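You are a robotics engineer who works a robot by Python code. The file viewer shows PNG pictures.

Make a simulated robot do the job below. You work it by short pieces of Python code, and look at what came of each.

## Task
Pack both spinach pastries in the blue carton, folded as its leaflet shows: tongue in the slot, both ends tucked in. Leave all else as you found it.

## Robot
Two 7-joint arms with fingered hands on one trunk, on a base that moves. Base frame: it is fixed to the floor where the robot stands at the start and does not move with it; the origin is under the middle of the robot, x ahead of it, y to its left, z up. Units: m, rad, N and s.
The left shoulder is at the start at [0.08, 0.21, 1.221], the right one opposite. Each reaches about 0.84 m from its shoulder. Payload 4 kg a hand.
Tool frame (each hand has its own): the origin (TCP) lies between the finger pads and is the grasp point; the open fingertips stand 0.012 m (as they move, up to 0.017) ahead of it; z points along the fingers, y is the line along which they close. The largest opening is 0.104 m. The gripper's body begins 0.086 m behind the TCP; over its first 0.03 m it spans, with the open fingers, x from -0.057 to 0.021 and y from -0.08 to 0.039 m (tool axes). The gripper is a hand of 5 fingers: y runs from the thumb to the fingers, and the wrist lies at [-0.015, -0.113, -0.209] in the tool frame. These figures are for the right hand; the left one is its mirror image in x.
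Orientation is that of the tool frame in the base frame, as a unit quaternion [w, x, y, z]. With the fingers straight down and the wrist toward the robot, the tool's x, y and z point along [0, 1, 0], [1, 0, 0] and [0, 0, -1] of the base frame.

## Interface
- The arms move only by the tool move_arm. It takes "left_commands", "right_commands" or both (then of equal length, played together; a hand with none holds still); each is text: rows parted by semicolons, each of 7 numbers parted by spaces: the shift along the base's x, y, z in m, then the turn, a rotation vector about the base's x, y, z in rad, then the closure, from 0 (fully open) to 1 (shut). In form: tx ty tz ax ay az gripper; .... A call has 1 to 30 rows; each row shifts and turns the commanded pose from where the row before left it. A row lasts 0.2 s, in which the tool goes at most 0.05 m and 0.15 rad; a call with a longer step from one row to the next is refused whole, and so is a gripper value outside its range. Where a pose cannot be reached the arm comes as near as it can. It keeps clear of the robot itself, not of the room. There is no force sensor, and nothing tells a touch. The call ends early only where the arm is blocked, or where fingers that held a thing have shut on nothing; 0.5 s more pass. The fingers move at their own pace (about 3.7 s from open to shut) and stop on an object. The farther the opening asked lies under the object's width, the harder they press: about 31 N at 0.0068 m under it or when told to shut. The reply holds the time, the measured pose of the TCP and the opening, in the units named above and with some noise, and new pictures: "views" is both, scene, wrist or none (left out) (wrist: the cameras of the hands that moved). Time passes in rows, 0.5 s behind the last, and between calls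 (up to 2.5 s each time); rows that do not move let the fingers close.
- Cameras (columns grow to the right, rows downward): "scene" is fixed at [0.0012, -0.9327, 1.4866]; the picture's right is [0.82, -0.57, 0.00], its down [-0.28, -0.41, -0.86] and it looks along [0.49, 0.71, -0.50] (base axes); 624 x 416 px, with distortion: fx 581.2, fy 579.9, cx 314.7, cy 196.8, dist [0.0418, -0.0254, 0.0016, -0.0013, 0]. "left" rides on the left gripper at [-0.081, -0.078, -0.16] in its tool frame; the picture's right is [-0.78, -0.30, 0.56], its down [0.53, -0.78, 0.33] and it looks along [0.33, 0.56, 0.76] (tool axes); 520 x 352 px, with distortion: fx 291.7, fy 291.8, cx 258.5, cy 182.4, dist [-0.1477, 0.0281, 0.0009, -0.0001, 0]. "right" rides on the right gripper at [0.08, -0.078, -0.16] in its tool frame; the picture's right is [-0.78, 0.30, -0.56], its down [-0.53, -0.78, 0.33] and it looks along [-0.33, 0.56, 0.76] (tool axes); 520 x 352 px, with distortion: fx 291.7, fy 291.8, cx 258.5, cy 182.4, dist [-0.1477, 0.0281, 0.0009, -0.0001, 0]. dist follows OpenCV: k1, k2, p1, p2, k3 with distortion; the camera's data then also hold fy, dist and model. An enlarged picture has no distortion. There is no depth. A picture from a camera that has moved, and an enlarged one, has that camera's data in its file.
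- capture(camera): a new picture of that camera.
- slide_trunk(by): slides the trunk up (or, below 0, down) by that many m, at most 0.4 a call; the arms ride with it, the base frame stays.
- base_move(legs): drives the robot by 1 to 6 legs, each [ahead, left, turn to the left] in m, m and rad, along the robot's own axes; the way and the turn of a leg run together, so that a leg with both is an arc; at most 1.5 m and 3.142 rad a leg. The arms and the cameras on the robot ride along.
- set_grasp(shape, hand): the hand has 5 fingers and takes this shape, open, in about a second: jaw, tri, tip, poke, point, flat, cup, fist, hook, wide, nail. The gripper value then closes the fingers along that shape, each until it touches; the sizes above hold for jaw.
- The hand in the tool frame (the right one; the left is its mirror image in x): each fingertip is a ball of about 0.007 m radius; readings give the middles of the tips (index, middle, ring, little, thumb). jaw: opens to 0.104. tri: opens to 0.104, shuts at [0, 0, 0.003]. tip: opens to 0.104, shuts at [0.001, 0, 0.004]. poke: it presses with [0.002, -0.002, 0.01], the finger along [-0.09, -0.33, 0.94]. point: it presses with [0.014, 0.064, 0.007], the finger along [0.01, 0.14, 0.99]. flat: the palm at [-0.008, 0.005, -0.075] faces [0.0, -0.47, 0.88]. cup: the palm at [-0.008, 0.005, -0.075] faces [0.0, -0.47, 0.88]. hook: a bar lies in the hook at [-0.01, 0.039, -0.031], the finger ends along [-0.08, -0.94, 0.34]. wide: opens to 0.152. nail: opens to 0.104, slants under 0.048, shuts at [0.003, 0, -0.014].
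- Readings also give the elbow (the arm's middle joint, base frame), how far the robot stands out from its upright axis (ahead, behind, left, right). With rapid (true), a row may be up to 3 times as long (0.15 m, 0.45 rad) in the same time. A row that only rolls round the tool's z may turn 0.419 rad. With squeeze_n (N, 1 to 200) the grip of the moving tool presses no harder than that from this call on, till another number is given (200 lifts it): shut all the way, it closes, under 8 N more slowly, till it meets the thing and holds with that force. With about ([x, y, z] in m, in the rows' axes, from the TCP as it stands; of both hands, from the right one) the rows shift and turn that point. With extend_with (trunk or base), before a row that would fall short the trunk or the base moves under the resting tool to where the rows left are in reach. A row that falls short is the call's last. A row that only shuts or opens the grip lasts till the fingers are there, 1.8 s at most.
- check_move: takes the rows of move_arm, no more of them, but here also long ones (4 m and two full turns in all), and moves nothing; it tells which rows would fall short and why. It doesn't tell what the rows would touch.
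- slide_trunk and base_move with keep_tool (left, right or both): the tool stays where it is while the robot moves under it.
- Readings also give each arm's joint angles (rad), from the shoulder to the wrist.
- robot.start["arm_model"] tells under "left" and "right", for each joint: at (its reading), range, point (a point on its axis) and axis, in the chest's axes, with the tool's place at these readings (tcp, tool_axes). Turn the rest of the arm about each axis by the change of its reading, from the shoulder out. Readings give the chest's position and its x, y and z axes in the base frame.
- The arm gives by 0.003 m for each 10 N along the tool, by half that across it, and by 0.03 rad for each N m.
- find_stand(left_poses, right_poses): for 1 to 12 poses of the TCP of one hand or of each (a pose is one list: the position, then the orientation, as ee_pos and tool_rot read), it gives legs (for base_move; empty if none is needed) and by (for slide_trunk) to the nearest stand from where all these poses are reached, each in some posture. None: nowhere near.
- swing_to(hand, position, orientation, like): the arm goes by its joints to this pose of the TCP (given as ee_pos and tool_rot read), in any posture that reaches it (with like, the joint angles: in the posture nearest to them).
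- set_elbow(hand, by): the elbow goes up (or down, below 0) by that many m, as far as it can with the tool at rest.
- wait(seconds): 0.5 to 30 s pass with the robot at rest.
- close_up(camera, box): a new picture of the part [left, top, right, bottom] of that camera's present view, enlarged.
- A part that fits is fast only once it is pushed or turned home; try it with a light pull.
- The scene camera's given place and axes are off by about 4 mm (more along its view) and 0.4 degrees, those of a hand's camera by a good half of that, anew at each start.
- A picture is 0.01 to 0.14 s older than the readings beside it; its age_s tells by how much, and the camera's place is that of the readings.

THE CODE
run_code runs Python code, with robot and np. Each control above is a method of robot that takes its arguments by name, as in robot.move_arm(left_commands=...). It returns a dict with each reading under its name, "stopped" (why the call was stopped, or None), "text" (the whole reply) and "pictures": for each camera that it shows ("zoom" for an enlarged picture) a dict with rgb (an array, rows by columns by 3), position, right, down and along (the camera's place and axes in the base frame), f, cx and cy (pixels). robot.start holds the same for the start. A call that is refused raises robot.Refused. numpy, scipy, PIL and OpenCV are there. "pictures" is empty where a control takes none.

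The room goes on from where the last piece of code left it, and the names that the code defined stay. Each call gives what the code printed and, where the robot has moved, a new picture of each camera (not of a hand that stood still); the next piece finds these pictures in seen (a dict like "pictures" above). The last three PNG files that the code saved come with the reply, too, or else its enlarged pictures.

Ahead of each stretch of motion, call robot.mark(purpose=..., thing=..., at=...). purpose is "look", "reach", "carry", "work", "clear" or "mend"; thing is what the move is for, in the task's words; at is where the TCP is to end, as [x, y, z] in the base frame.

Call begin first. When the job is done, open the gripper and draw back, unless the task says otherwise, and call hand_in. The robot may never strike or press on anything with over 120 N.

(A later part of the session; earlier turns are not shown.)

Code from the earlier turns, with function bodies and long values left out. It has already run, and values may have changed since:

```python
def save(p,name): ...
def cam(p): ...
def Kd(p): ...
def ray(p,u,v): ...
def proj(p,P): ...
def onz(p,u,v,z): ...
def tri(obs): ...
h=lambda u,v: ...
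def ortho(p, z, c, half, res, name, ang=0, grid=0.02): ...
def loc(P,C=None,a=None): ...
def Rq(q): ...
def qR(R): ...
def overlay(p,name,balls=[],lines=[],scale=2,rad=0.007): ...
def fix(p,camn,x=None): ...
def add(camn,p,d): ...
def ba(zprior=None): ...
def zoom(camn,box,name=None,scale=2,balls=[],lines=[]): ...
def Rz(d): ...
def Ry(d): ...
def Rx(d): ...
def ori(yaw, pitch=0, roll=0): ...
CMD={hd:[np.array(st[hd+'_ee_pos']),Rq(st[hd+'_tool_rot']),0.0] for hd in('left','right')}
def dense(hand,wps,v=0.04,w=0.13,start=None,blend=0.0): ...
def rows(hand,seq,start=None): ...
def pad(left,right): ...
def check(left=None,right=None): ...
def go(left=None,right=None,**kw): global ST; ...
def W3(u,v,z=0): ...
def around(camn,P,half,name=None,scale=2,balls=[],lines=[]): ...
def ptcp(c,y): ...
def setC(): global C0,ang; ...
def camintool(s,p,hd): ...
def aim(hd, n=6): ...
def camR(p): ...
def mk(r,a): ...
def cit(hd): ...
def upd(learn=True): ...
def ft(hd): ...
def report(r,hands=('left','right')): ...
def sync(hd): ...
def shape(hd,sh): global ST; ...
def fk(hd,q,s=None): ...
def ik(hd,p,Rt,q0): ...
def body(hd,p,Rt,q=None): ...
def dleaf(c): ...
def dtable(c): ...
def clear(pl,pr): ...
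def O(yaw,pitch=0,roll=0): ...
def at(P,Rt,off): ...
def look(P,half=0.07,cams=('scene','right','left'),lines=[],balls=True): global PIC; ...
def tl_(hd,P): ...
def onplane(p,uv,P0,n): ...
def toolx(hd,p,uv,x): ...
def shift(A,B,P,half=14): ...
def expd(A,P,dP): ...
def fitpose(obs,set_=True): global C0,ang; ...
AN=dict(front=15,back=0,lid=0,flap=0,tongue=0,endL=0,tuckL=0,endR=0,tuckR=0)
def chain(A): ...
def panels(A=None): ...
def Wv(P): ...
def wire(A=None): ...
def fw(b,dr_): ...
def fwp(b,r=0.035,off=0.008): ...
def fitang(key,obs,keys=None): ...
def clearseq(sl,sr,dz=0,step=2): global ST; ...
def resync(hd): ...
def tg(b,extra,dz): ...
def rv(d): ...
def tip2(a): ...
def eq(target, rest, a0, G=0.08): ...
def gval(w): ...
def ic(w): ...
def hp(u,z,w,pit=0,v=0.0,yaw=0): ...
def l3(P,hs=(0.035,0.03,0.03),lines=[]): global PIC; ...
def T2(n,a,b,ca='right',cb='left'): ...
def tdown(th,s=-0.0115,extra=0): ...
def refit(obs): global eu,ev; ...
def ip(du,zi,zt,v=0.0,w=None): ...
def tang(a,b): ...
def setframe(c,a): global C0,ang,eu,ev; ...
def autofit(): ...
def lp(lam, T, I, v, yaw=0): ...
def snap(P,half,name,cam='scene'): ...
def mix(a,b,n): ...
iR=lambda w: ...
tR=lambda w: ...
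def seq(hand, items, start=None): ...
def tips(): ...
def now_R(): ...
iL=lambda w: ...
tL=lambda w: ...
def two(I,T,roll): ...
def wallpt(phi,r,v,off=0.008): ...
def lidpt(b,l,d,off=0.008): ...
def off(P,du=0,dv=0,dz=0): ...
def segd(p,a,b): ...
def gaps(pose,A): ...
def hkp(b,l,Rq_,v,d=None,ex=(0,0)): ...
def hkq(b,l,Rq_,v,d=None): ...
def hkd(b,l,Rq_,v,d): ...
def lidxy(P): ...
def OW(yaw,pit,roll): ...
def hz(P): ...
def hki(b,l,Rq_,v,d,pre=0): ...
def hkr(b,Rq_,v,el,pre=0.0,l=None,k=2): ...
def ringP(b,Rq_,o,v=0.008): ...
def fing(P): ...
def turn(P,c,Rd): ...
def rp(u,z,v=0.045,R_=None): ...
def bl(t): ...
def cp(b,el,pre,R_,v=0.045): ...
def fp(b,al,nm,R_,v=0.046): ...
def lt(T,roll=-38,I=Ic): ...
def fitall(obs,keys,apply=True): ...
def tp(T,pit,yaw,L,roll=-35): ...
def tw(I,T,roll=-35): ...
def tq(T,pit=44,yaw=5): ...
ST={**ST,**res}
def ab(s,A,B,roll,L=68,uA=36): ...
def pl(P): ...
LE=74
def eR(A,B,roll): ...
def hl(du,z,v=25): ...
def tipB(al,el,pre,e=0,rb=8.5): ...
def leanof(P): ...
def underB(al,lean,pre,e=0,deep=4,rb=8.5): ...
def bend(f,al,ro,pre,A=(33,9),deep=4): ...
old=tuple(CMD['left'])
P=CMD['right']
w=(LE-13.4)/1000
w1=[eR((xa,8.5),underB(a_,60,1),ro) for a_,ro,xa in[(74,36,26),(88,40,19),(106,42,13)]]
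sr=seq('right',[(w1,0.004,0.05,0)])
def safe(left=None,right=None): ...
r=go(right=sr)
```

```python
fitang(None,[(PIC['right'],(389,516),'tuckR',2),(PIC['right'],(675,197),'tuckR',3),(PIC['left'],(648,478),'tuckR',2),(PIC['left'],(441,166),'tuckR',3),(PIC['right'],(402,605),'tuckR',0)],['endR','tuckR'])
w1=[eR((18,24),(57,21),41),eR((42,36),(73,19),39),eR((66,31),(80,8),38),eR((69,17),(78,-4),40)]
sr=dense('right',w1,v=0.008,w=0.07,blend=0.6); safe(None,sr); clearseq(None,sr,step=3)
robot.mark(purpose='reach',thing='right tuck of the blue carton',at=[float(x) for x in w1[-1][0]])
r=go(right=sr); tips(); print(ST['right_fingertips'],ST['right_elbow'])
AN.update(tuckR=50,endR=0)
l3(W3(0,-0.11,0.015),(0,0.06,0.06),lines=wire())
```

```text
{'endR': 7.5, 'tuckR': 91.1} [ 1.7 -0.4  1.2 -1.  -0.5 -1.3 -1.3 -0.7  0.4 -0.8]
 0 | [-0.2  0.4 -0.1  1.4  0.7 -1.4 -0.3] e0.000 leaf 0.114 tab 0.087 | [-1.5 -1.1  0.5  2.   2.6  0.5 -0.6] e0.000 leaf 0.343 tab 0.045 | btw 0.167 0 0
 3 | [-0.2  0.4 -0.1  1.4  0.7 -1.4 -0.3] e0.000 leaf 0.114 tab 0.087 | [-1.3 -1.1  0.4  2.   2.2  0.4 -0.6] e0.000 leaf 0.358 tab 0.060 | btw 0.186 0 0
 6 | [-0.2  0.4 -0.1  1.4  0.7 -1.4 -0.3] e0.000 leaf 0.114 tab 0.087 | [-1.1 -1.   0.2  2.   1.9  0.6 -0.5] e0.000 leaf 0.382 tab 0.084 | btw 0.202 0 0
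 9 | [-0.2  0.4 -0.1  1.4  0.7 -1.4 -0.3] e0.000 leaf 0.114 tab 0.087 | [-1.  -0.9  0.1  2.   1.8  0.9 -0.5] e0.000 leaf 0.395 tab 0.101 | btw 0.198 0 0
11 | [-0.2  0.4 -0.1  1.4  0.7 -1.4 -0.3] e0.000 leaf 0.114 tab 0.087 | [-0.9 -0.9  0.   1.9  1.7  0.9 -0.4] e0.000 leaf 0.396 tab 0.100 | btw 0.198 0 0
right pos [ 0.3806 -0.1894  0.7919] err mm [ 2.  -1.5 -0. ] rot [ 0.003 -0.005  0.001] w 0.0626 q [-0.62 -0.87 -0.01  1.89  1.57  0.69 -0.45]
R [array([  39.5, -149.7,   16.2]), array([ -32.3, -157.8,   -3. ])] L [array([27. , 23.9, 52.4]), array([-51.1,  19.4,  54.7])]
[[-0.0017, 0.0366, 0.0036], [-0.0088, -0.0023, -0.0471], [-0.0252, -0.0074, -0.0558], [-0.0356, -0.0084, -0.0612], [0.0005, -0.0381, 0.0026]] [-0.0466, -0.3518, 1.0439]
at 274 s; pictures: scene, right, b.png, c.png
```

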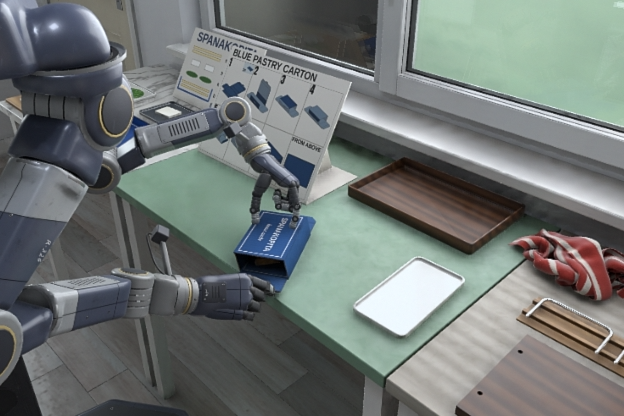

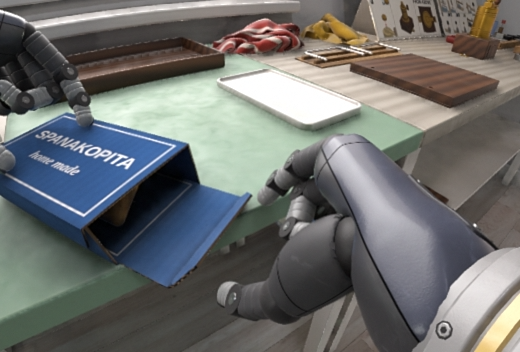

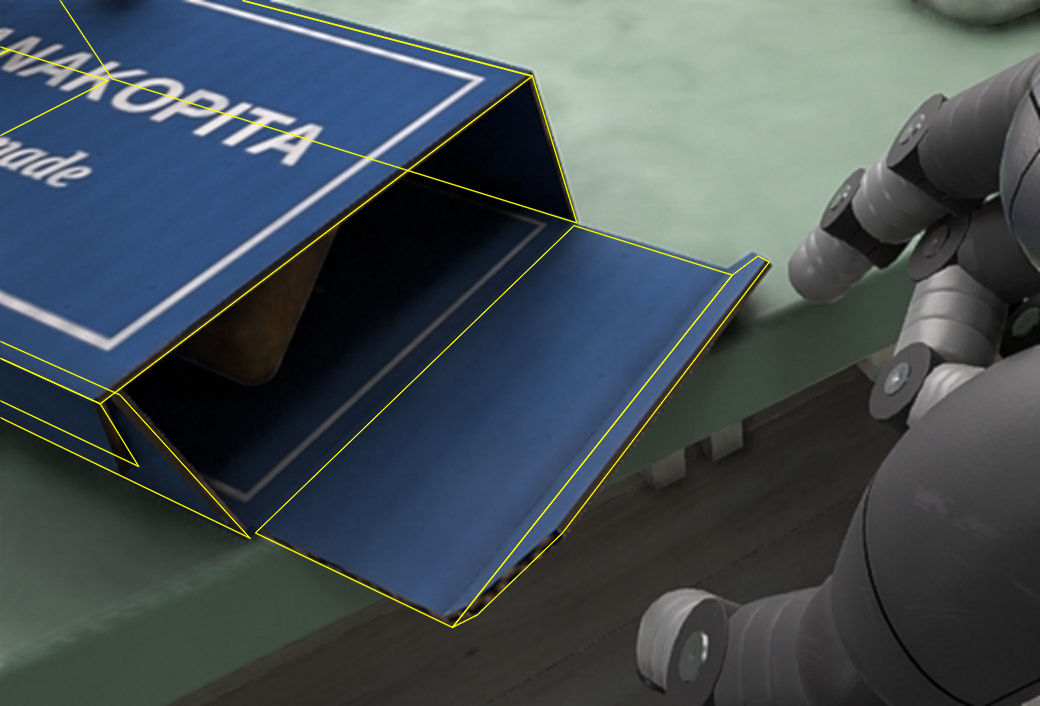

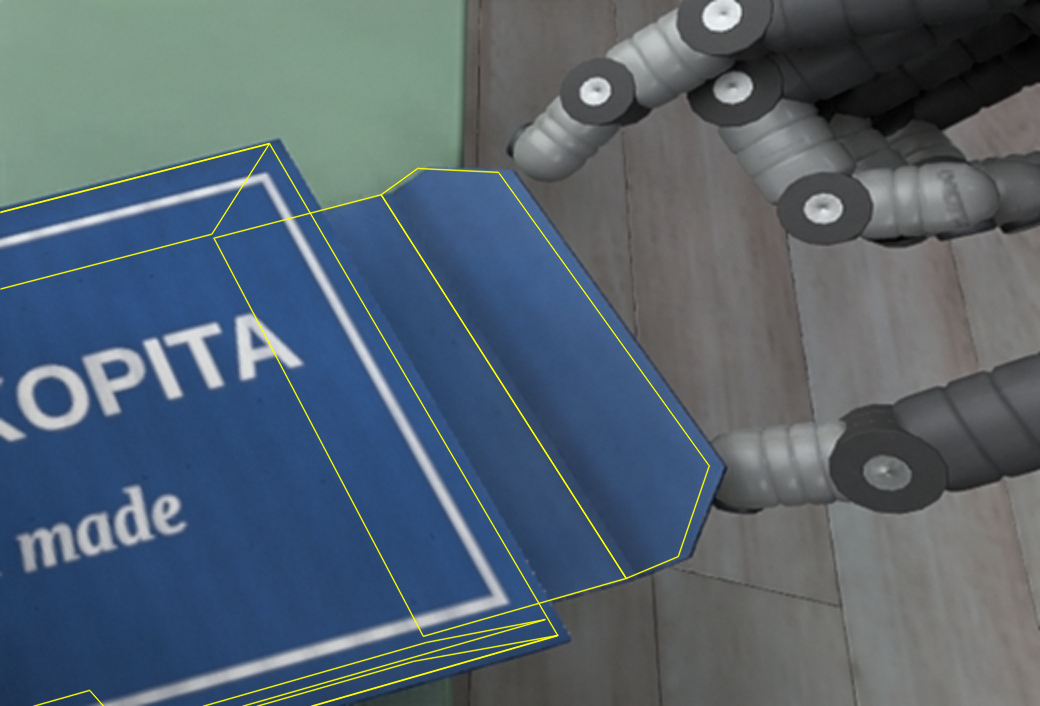

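```python
def AB(e,t,r,re=39,ra=8.3,rb=9.5):
    e_,a_=np.radians([e,e+t]); H=np.array([42.5*np.cos(e_),-1+42.5*np.sin(e_)])
    A=H+r*np.array([np.cos(a_),np.sin(a_)])+ra*np.array([np.sin(a_),-np.cos(a_)])
    g=np.radians(max(e,40)); B=H-(42.5-re)*np.array([np.cos(g),np.sin(g)])+rb*np.array([np.sin(g),-np.cos(g)])
    return A,B
UA=29
st=[(1,50,21,(24,0)),(10,64,19,(16,-2)),(11,84,16,(8,-2)),(12,104,13.5,(0,0)),(25,114,11,(0,0)),(38,119,10,(0,0)),(51,123,10,(0,0))]
w1=[]
for e,t,r_,o in st:
    A,B=AB(e,t,r_); print(e,t,A.round(1),(B+o).round(1)); w1.append(eR(A,B+o,42))
sr=seq('right',[([eR((67,8),(75,-8),42)],0.005,0.06,0),(w1,0.004,0.055,0)]); safe(None,sr); clearseq(None,sr,step=5)
robot.mark(purpose='work',thing='right end of the blue carton',at=[float(x) for x in w1[-1][0]])
r=go(right=sr); tips(); print(ST['right_fingertips'],ST['right_elbow'])
AN.update(tuckR=123,endR=51)
l3(W3(0,-0.095,0.025),(0.06,0.06,0.06),lines=wire())
```

```text
1 50 [62.2 10.8] [69.9 -9.8]
10 64 [55.1 22.4] [61.3 -5.1]
11 84 [48.6 23.8] [53.1 -4.4]
12 104 [43.1 23.6] [45.  -1.7]
25 114 [35.7 30.4] [41.9  7.4]
38 119 [27.5 36.7] [36.9 15.6]
51 123 [17.7 41.3] [31.9 23.3]
 0 | [-0.2  0.4 -0.1  1.4  0.7 -1.4 -0.3] e0.000 leaf 0.114 tab 0.087 | [-0.6 -0.9 -0.   1.9  1.6  0.7 -0.5] e0.000 leaf 0.395 tab 0.099 | btw 0.198 0 0
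 5 | [-0.2  0.4 -0.1  1.4  0.7 -1.4 -0.3] e0.000 leaf 0.114 tab 0.087 | [-0.6 -0.8 -0.1  1.8  1.5  0.8 -0.4] e0.000 leaf 0.386 tab 0.095 | btw 0.195 0 0
10 | [-0.2  0.4 -0.1  1.4  0.7 -1.4 -0.3] e0.000 leaf 0.114 tab 0.087 | [-0.6 -0.7 -0.1  1.8  1.6  0.8 -0.5] e0.000 leaf 0.370 tab 0.088 | btw 0.170 0 0
15 | [-0.2  0.4 -0.1  1.4  0.7 -1.4 -0.3] e0.000 leaf 0.114 tab 0.087 | [-0.6 -0.8 -0.   1.9  1.7  0.7 -0.7] e0.000 leaf 0.361 tab 0.082 | btw 0.160 0 0
17 | [-0.2  0.4 -0.1  1.4  0.7 -1.4 -0.3] e0.000 leaf 0.114 tab 0.087 | [-0.7 -0.8  0.   2.   1.8  0.6 -0.7] e0.000 leaf 0.356 tab 0.079 | btw 0.156 0 0
right pos [ 0.4114 -0.1516  0.8188] err mm [ 0.7 -0.9  1.1] rot [ 0.004 -0.001  0.002] w 0.0631 q [-0.6  -0.79  0.02  1.98  1.82  0.56 -0.75]
R [array([ 31.4, -96.6,  42.8]), array([ -42.1, -113.2,   24.4])] L [array([27.2, 24.8, 52.4]), array([-51.1,  19.7,  54.4])]
[[0.0004, 0.0383, 0.0043], [-0.0088, -0.0023, -0.0471], [-0.0252, -0.0074, -0.0558], [-0.0356, -0.0084, -0.0612], [-0.0005, -0.0392, 0.003]] [-0.0398, -0.3402, 1.0256]
at 278 s; pictures: scene, right, a.png, b.png, c.png
```

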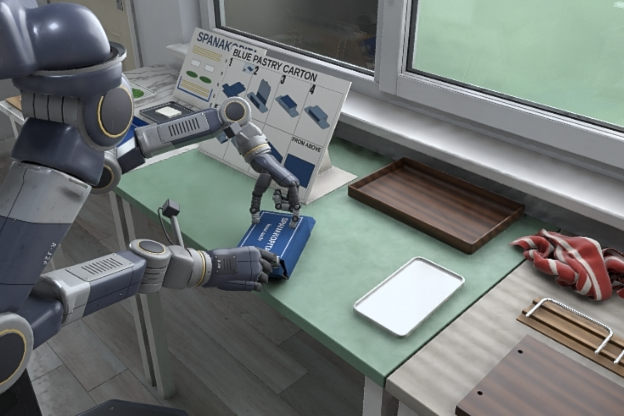

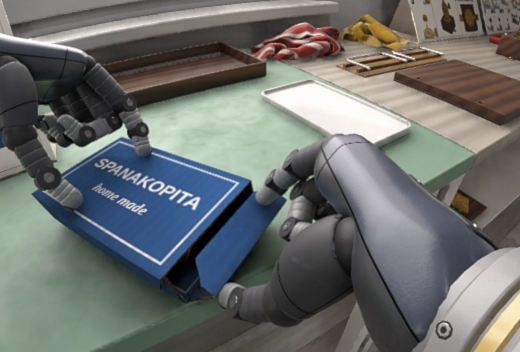

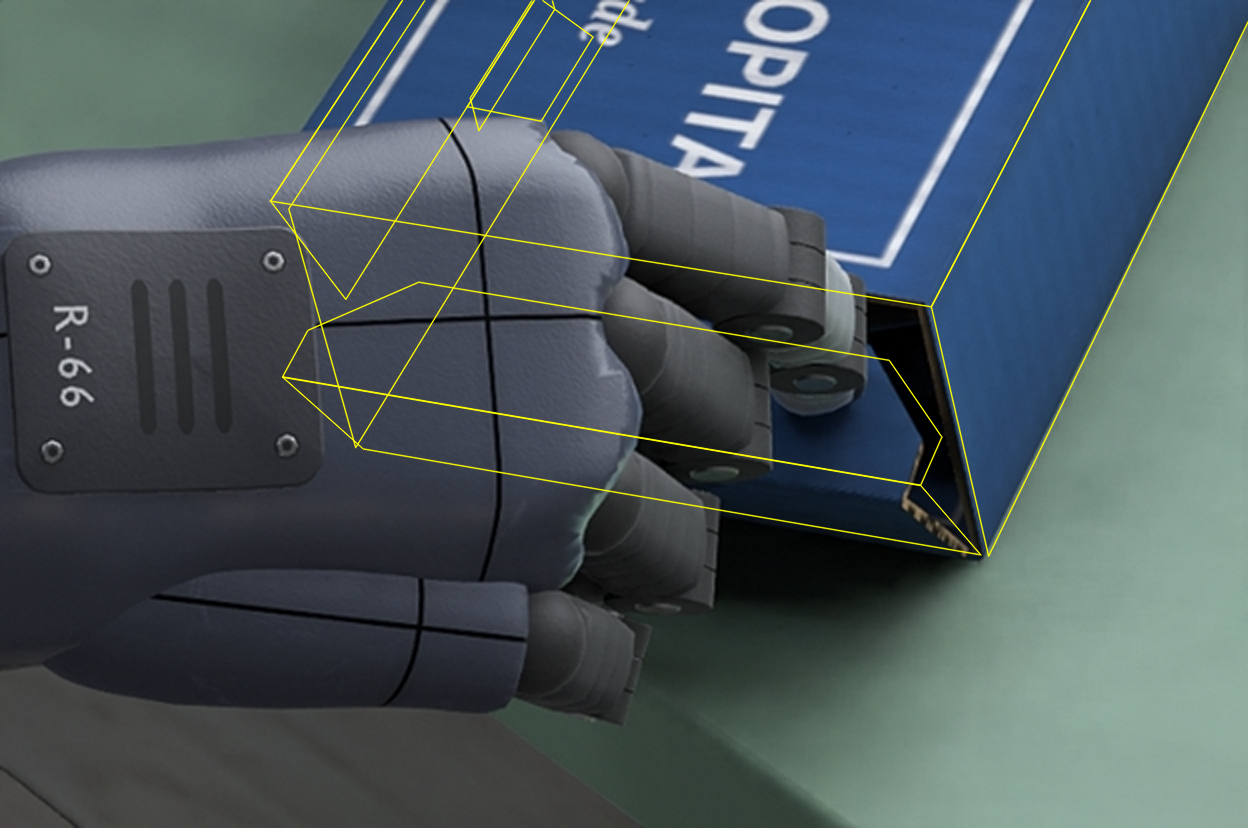

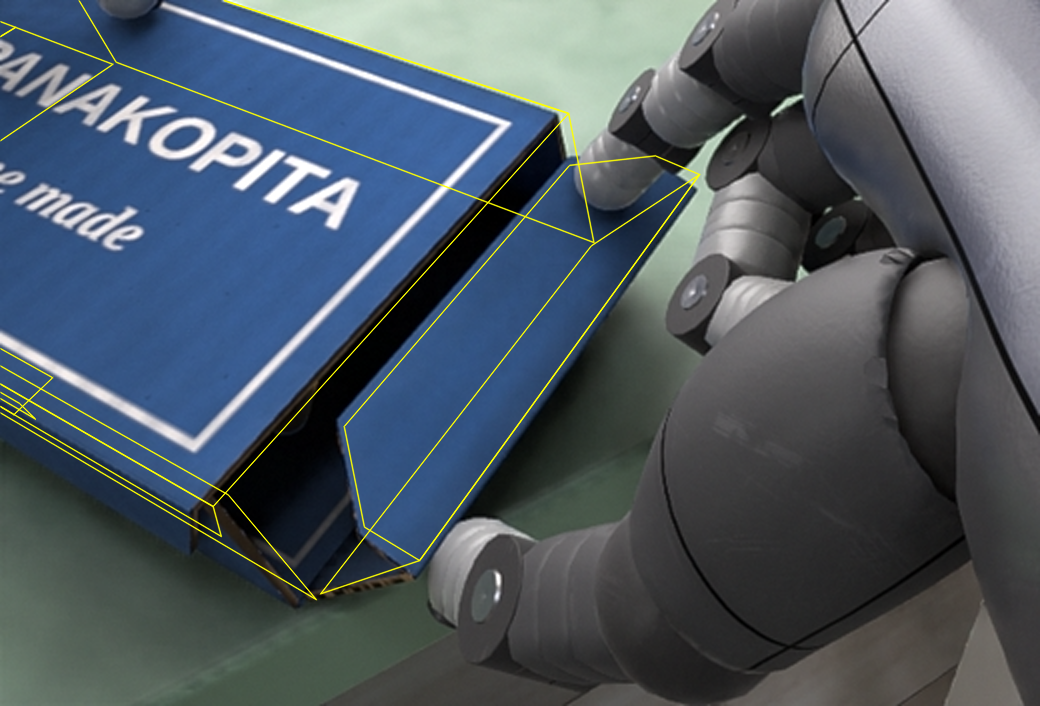

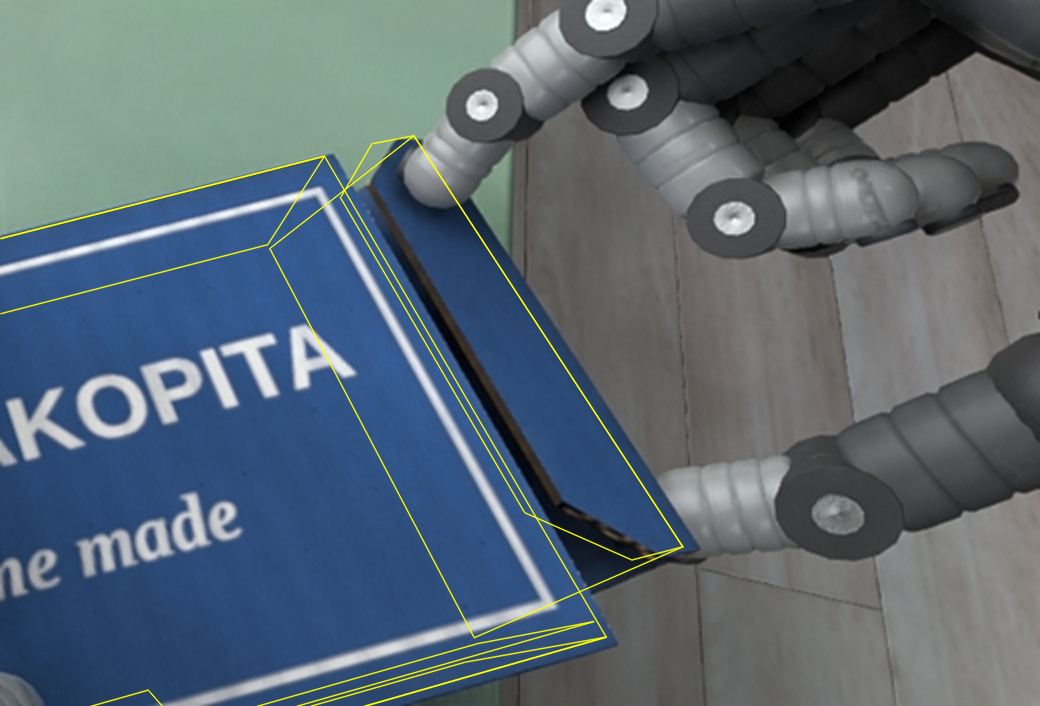

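```python
fitall([('scene',(982,555),'back',3),('scene',(921,306),'back',2),('scene',(905,502),'tuckR',5),('scene',(921,447),'tuckR',4),
 ('right',(338,421),'tuckR',2),('right',(566,158),'tuckR',3),('right',(412,578),'tuckR',0),('right',(695,188),'tuckR',5),('right',(558,114),'back',2),('right',(193,511),'lid',2),('right',(297,605),'front',3),
 ('left',(560,506),'tuckR',2),('left',(371,186),'tuckR',3),('left',(693,551),'tuckR',0),('left',(615,647),'lid',2),('left',(333,155),'back',2)],['back','lid','endR','tuckR'])
print((panels()['tuckR'][[0,2]]*1000).round(1)); tips()
P=CMD['right']; print([(loc(P[0]+P[1].apply(f))*1000).round(1) for f in(iL(w),tL(w))],w)
```

```text
[[-1.1, -0.4], [-0.3, -0.4], [-0.5, -0.7], [0.0, -1.7], [0.7, 0.2], [2.0, -0.4], [0.5, 0.4], [1.2, 0.1], [0.9, 0.7], [0.4, -0.6], [1.2, 0.3], [-0.5, 0.4], [-1.1, 0.0], [-0.4, 1.6], [-0.6, -0.0], [-1.3, 1.6]]
{'back': 99.6, 'lid': 79.8, 'endR': 47.9, 'tuckR': 109.0}
moved (u,v) mm [-1.6  0.6] turn -0.41
[ 0.4959 -0.0844  0.7825] -50.04
[[ -48.5 -108.2   30.5]
 [ -36.3  -86.3   39.9]]
R [array([ 33.6, -97. ,  42.8]), array([ -39.7, -114. ,   24.4])] L [array([28.6, 24.5, 52.4]), array([-49.7,  18.8,  54.4])]
[array([ 31.3, -97.7,  41.3]), array([ -39. , -112.8,   23.7])] 0.0606
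at 278 s; pictures: none, as the robot has not moved
```

```python
UA=31
w1=[]
for e,t,r_ in[(51,124,13),(57,123,11),(65,116,7.5)]:
    A,B=AB(e,t,r_,ra=5.8,rb=8.3); print(e,t,A.round(1),B.round(1)); w1.append(eR(A,B,42))
sr=seq('right',[(w1[:1],0.002,0.04,1),(w1[1:],0.0025,0.04,0)]); safe(None,sr)
robot.mark(purpose='work',thing='right tuck of the blue carton',at=[float(x) for x in w1[-1][0]])
r=go(right=sr); tips(); print(ST['right_fingertips'])
AN.update(tuckR=114,endR=64)
l3(W3(0,-0.095,0.025),(0.06,0.06,0.06),lines=wire())
```

```text
51 124 [14.3 38.9] [31.  24.1]
57 123 [12.1 40.4] [28.2 27.2]
65 116 [10.4 43.2] [24.  30.8]
right pos [ 0.418  -0.1468  0.8228] err mm [ 1.4 -2.1  0.4] rot [-0.001 -0.001  0.008] w 0.0597 q [-0.64 -0.76  0.05  2.02  2.06  0.6  -0.92]
R [array([ 33. , -90.8,  44.6]), array([ -39.9, -106.2,   31.8])] L [array([25.7, 25.3, 52.5]), array([-51.6,  19.8,  55. ])]
[[0.0002, 0.0365, 0.0028], [-0.0088, -0.0023, -0.0471], [-0.0252, -0.0074, -0.0558], [-0.0356, -0.0084, -0.0612], [-0.0005, -0.0391, 0.0022]]
at 280 s; pictures: scene, right, a.png, b.png, c.png
```

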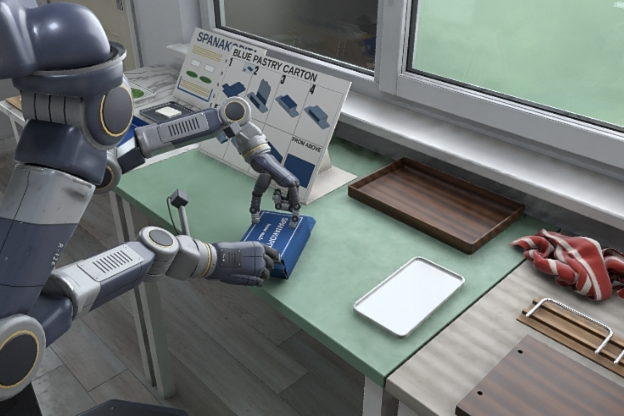

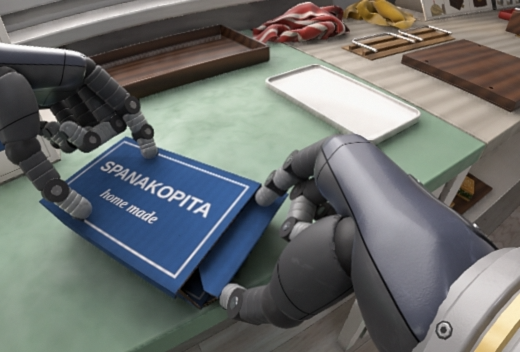

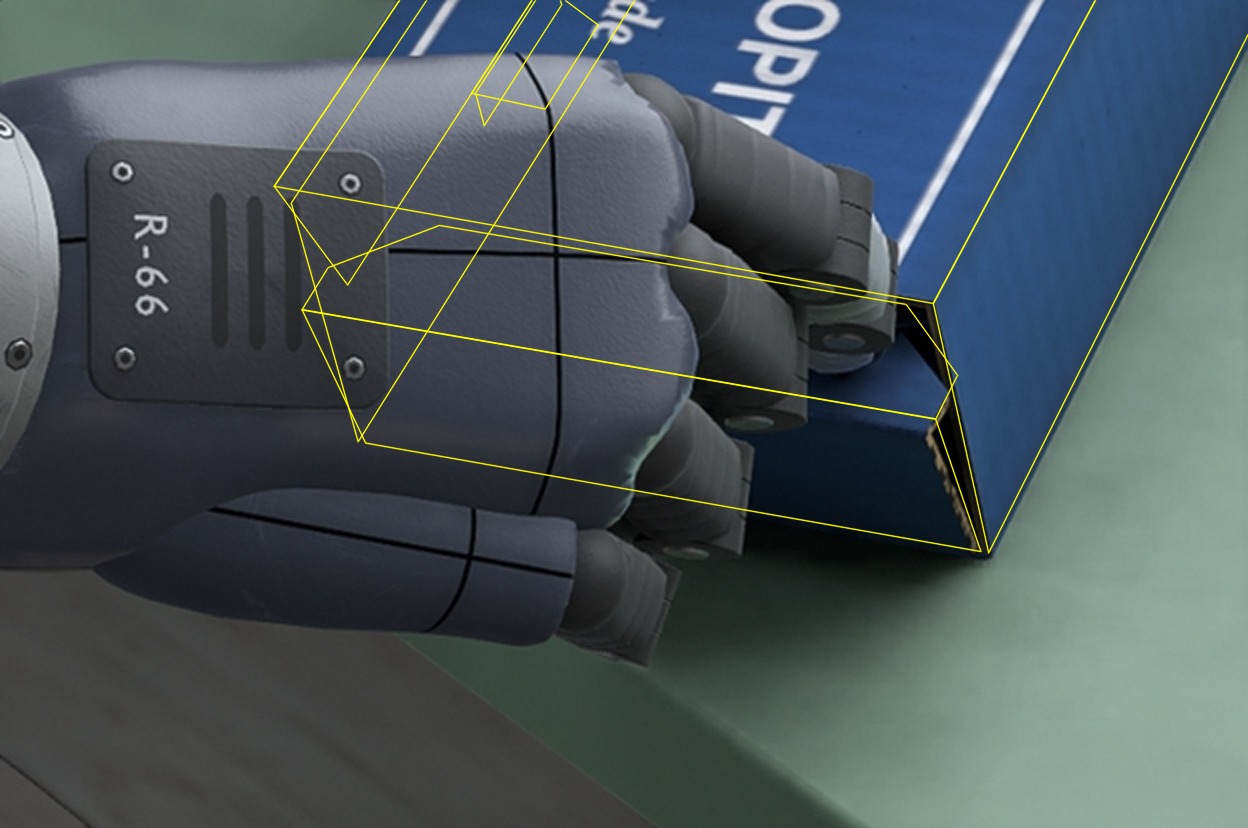

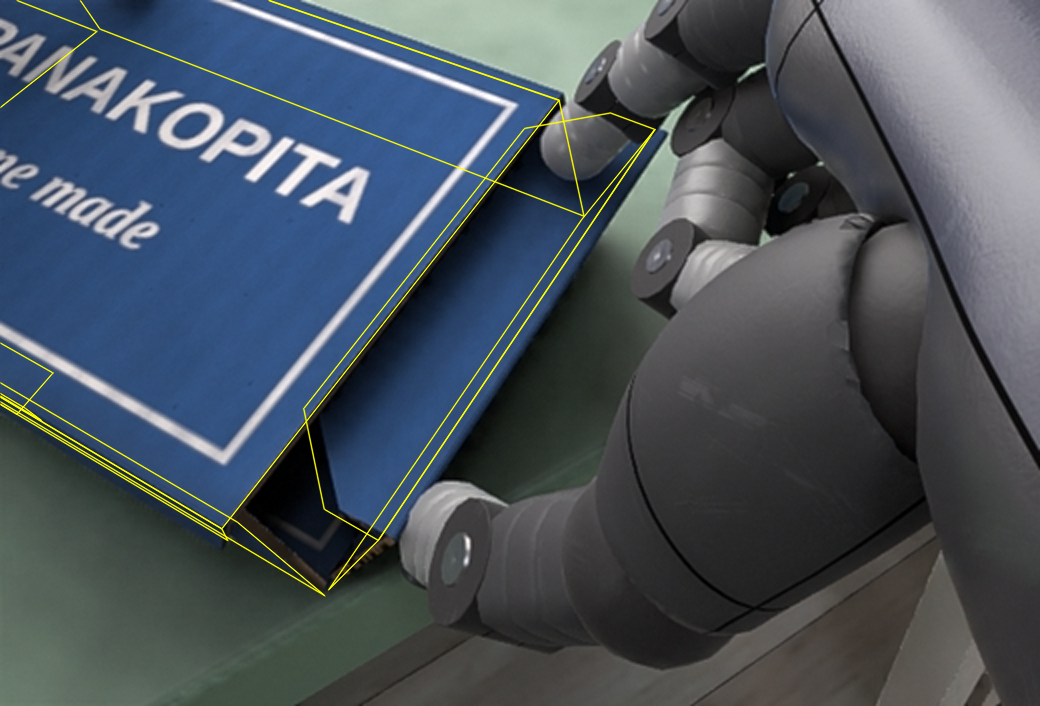

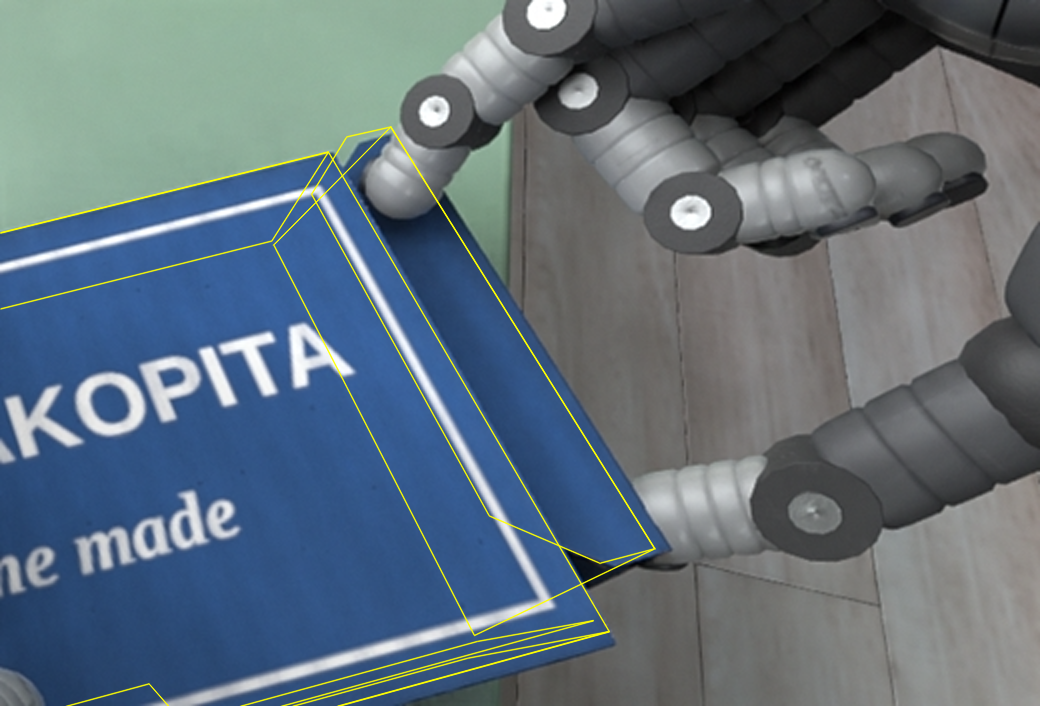

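```python
UA=33
def Bw(e,re=38,rb=8.3): return AB(e,90,5,re=re,rb=rb)[1]
w1=[eR((11,45),Bw(70),42),eR((13,53),Bw(74),42),eR((13,55),Bw(80),42)]
sr=seq('right',[(w1,0.0018,0.04,0)]); safe(None,sr); print(len(sr))
PL=off(CMD['left'],du=0.004,dz=0.001)
sl=[tuple(CMD['left'])]*3+dense('left',[PL],v=0.0042/(len(sr)-3)+1e-5)
robot.mark(purpose='work',thing='right end of the blue carton',at=[float(x) for x in w1[-1][0]])
r=go(left=sl,right=sr); tips(); print(ST['right_fingertips'])
AN.update(tuckR=101,endR=77)
l3(W3(0,-0.085,0.025),(0.06,0.06,0.06),lines=wire())
```

```text
6
left pos [ 0.5096 -0.0622  0.8407] err mm [1.9 0.  5.4] rot [-0.001 -0.005  0.008] w 0.0648 q [-0.2   0.39 -0.15  1.39  0.73 -1.38 -0.27]
right pos [ 0.4205 -0.1436  0.8292] err mm [ 0.5  0.1 -1.1] rot [0.002 0.006 0.004] w 0.0606 q [-0.52 -0.68 -0.15  1.97  1.8   0.85 -0.79]
R [array([ 32.6, -92.8,  54.6]), array([-38.9, -95. ,  35.3])] L [array([30.7, 25.1, 53.1]), array([-47.1,  19.8,  56.6])]
[[0.0002, 0.0365, 0.0028], [-0.0088, -0.0023, -0.0471], [-0.0252, -0.0074, -0.0558], [-0.0356, -0.0084, -0.0612], [0.0004, -0.0376, 0.0024]]
at 281 s; pictures: scene, right, left, a.png, b.png, c.png
```

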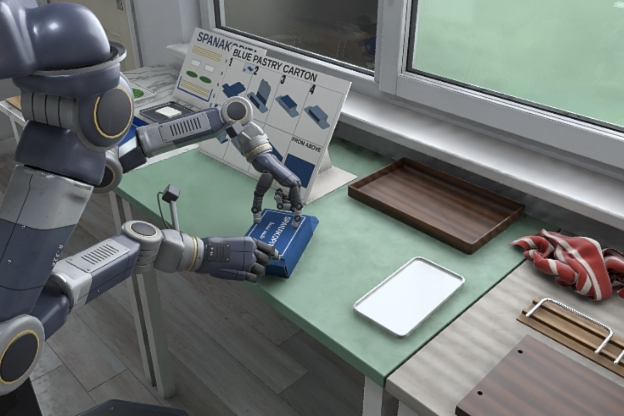

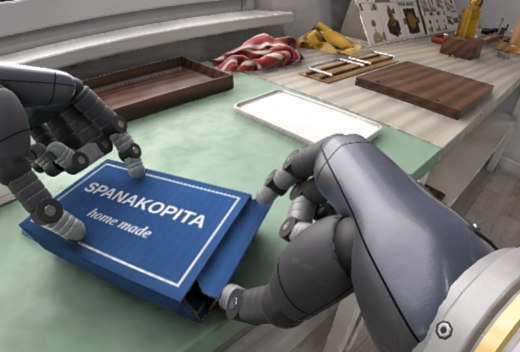

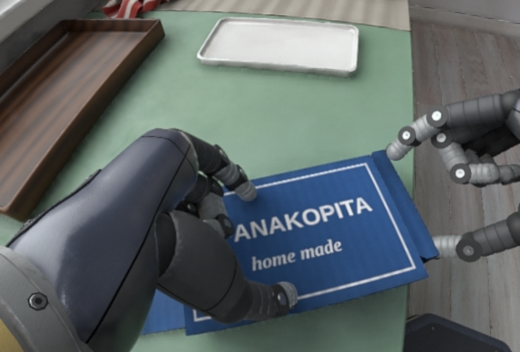

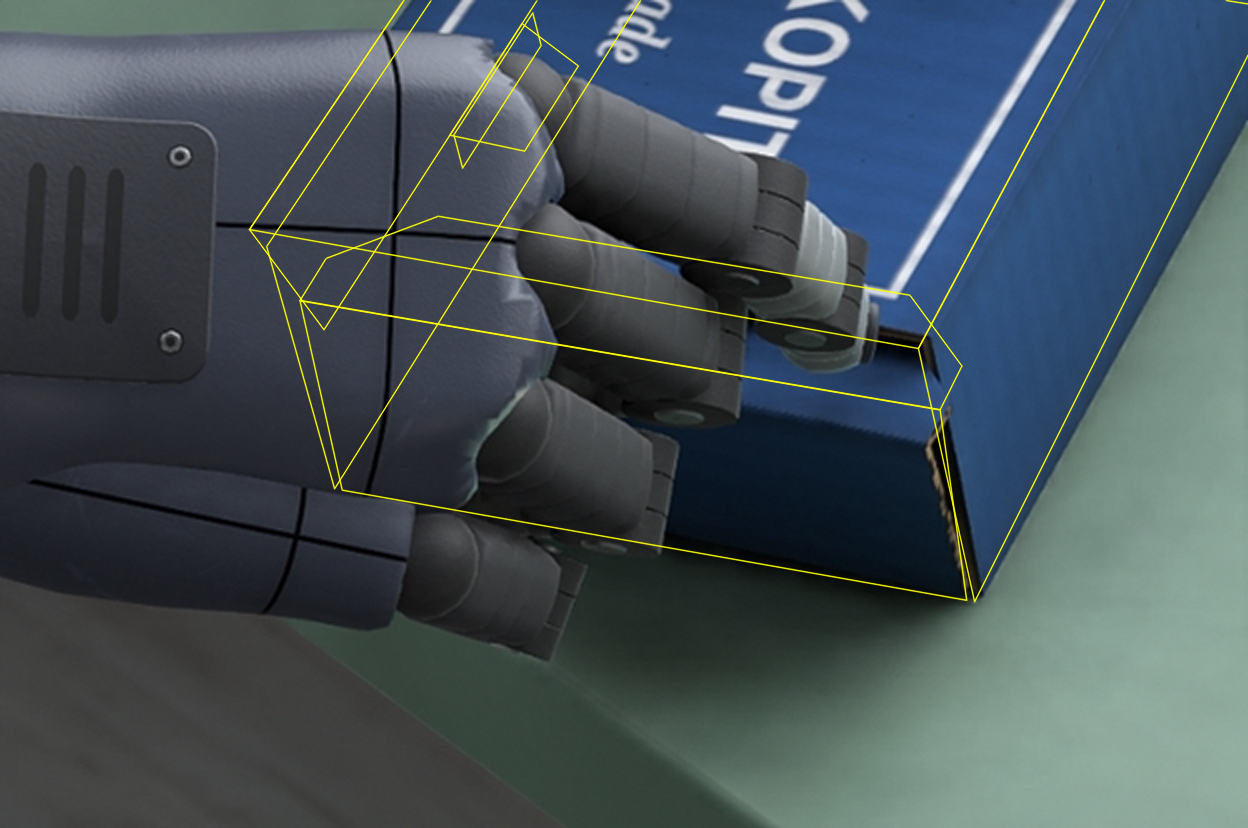

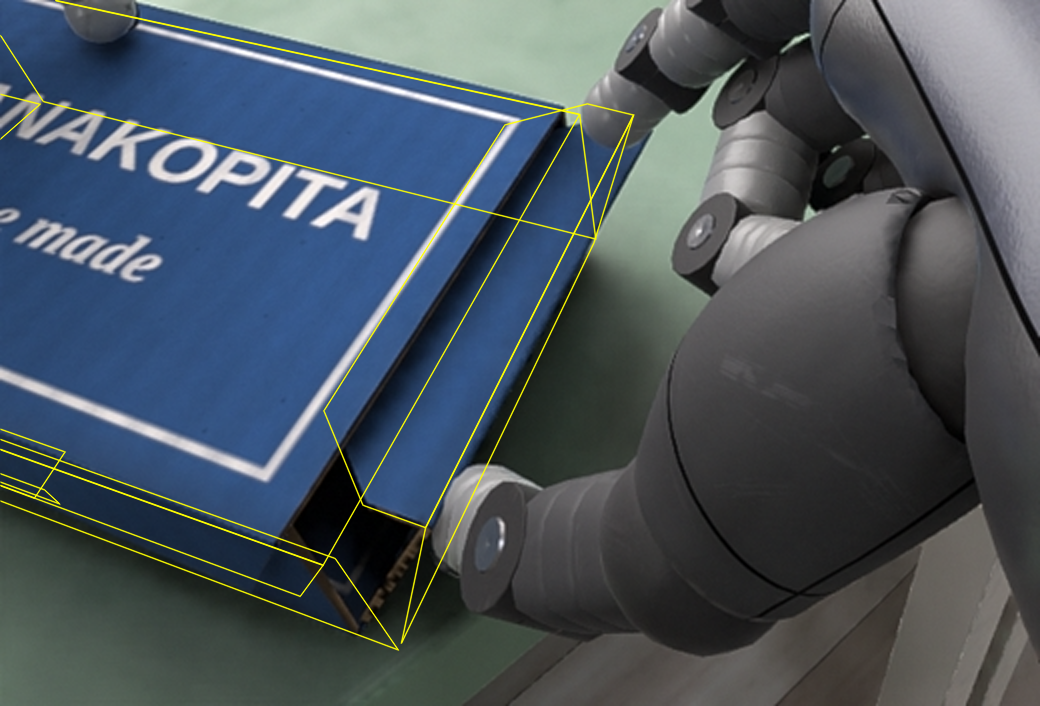

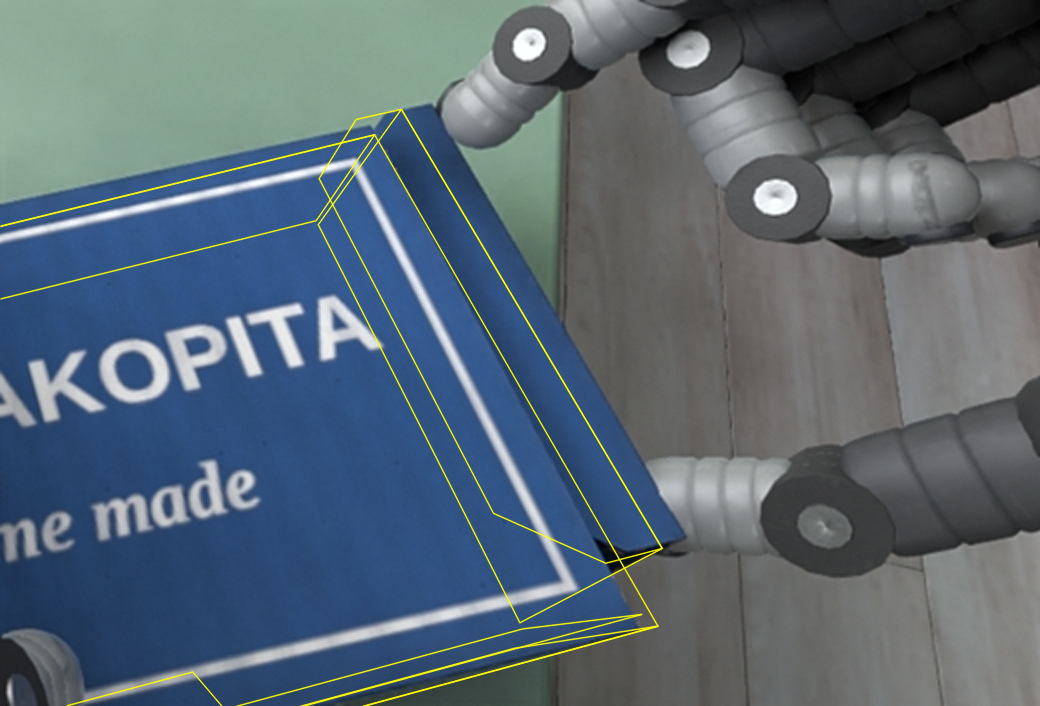

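```python
AN.update(endR=67,tuckR=110)
fitall([('scene',(978,598),'back',3),('scene',(922,338),'back',2),('scene',(929,446),'tuckR',5),
 ('right',(366,499),'tuckR',1),('right',(425,526),'tuckR',0),('right',(560,112),'back',2),('right',(280,538),'lid',2),('right',(357,627),'front',3),
 ('left',(683,539),'tuckR',0),('left',(432,105),'tuckR',5),('left',(645,638),'lid',2),('left',(368,125),'back',2)],['back','lid','endR','tuckR'])
print((panels()['tuckR'][[0,2]]*1000).round(1)); tips()
P=CMD['left']; g=P[2]; wL=0.1035*(1-g); print([(loc(P[0]+P[1].apply(f))*1000).round(1) for f in(iL(wL),tL(wL))])
def hs(v,z,du=0,ro=-22): x=tw((27+du,v,z),(-49+du,v,z),ro); return (x[0],x[1],g)
sl=seq('left',[([off(P,dz=0.016)],0.008,0.1,0)]); sl+=dense('left',[hs(96,65),hs(98,44),hs(91,43.5)],v=0.012,w=0.06,start=sl[-1],blend=0.5)
clearseq(sl,None,step=2); safe(sl)
```

```text
[[0.4, -0.2], [-0.5, 0.6], [-0.3, -0.0], [1.4, 0.6], [1.5, 1.8], [2.2, 0.5], [-0.4, -0.5], [2.2, 1.2], [-3.3, 1.9], [-1.8, 1.0], [-1.7, -1.2], [-0.2, 2.8]]
{'back': 101.0, 'lid': 75.8, 'endR': 67.0, 'tuckR': 92.5}
moved (u,v) mm [4.2 3.4] turn -2.54
[ 0.5012 -0.0854  0.7825] -52.58
[[-48.5 -96.3  38.1]
 [-36.3 -74.   46.5]]
R [array([ 32.6, -94.8,  54.6]), array([ -38.7, -100.2,   35.3])] L [array([25.5, 22.8, 53.1]), array([-52. ,  14.1,  56.6])]
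[array([23.3, 21.5, 48. ]), array([-52.2,  13.2,  51.1])]
 0 | [-0.2  0.4 -0.1  1.4  0.7 -1.4 -0.3] e0.000 leaf 0.117 tab 0.096 | [-0.5 -0.7 -0.2  2.   1.8  0.9 -0.8] e0.000 leaf 0.348 tab 0.089 | btw 0.127 0 0
 2 | [-0.2  0.4 -0.1  1.4  0.7 -1.4 -0.3] e0.000 leaf 0.112 tab 0.106 | [-0.5 -0.7 -0.2  2.   1.8  0.9 -0.8] e0.000 leaf 0.348 tab 0.089 | btw 0.138 0 0
 4 | [-0.1  0.5 -0.1  1.3  0.7 -1.4 -0.4] e0.000 leaf 0.095 tab 0.109 | [-0.5 -0.7 -0.2  2.   1.8  0.9 -0.8] e0.000 leaf 0.348 tab 0.089 | btw 0.155 0 0
 6 | [-0.1  0.5 -0.1  1.3  0.7 -1.4 -0.5] e0.000 leaf 0.078 tab 0.113 | [-0.5 -0.7 -0.2  2.   1.8  0.9 -0.8] e0.000 leaf 0.348 tab 0.089 | btw 0.172 0 0
 8 | [-0.1  0.6 -0.1  1.2  0.7 -1.4 -0.5] e0.000 leaf 0.061 tab 0.110 | [-0.5 -0.7 -0.2  2.   1.8  0.9 -0.8] e0.000 leaf 0.348 tab 0.089 | btw 0.179 13 0
10 | [-0.1  0.5 -0.1  1.2  0.7 -1.4 -0.6] e0.000 leaf 0.058 tab 0.094 | [-0.5 -0.7 -0.2  2.   1.8  0.9 -0.8] e0.000 leaf 0.348 tab 0.089 | btw 0.177 0 0
at 281 s; pictures: scene
```

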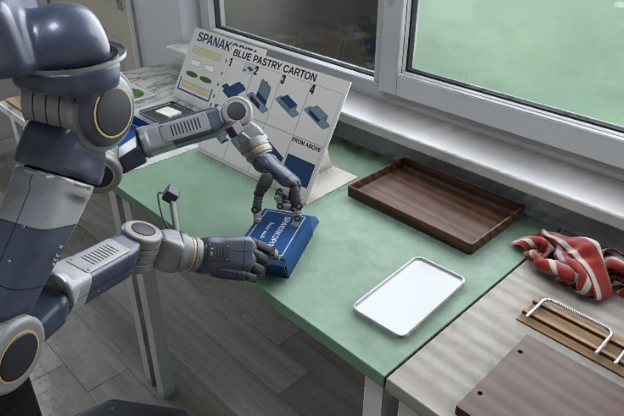

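```python
def hs(v,z,du=0,ro=-22): return tw((29+du,v,z),(-52+du,v,z+1),ro)
g=hs(96,65)[2]; P1=off(P,dz=0.016); P1=(P1[0],P1[1],g)
sl=seq('left',[([P1],0.008,0.1,0)]); sl=[(x[0],x[1],g) for x in sl]
sl+=dense('left',[hs(97,65),hs(99,45),hs(93,44)],v=0.012,w=0.06,start=sl[-1],blend=0.5)
safe(sl)
robot.mark(purpose='reach',thing='blue carton (steady its far end)',at=[float(x) for x in sl[-1][0]])
r=go(left=sl); tips()
AN.update(tuckR=103,lid=79,back=99.5)
l3(W3(0,-0.085,0.025),(0.06,0.06,0),lines=wire()); PIC['left']=around('left',W3(-0.01,0.07,0.04),0.07,'c.png',lines=wire())
```

```text
left pos [ 0.572  -0.0178  0.8378] err mm [2.6 1.2 7.2] rot [-0.005 -0.013  0.012] w 0.0703 q [-0.1   0.56 -0.15  1.19  0.74 -1.41 -0.53]
R [array([ 33.7, -94.1,  56.7]), array([ -38.4, -100.4,   36.2])] L [array([29.3, 95.7, 51.5]), array([-52.7,  95.4,  52.6])]
at 284 s; pictures: scene, left, a.png, b.png, c.png
```

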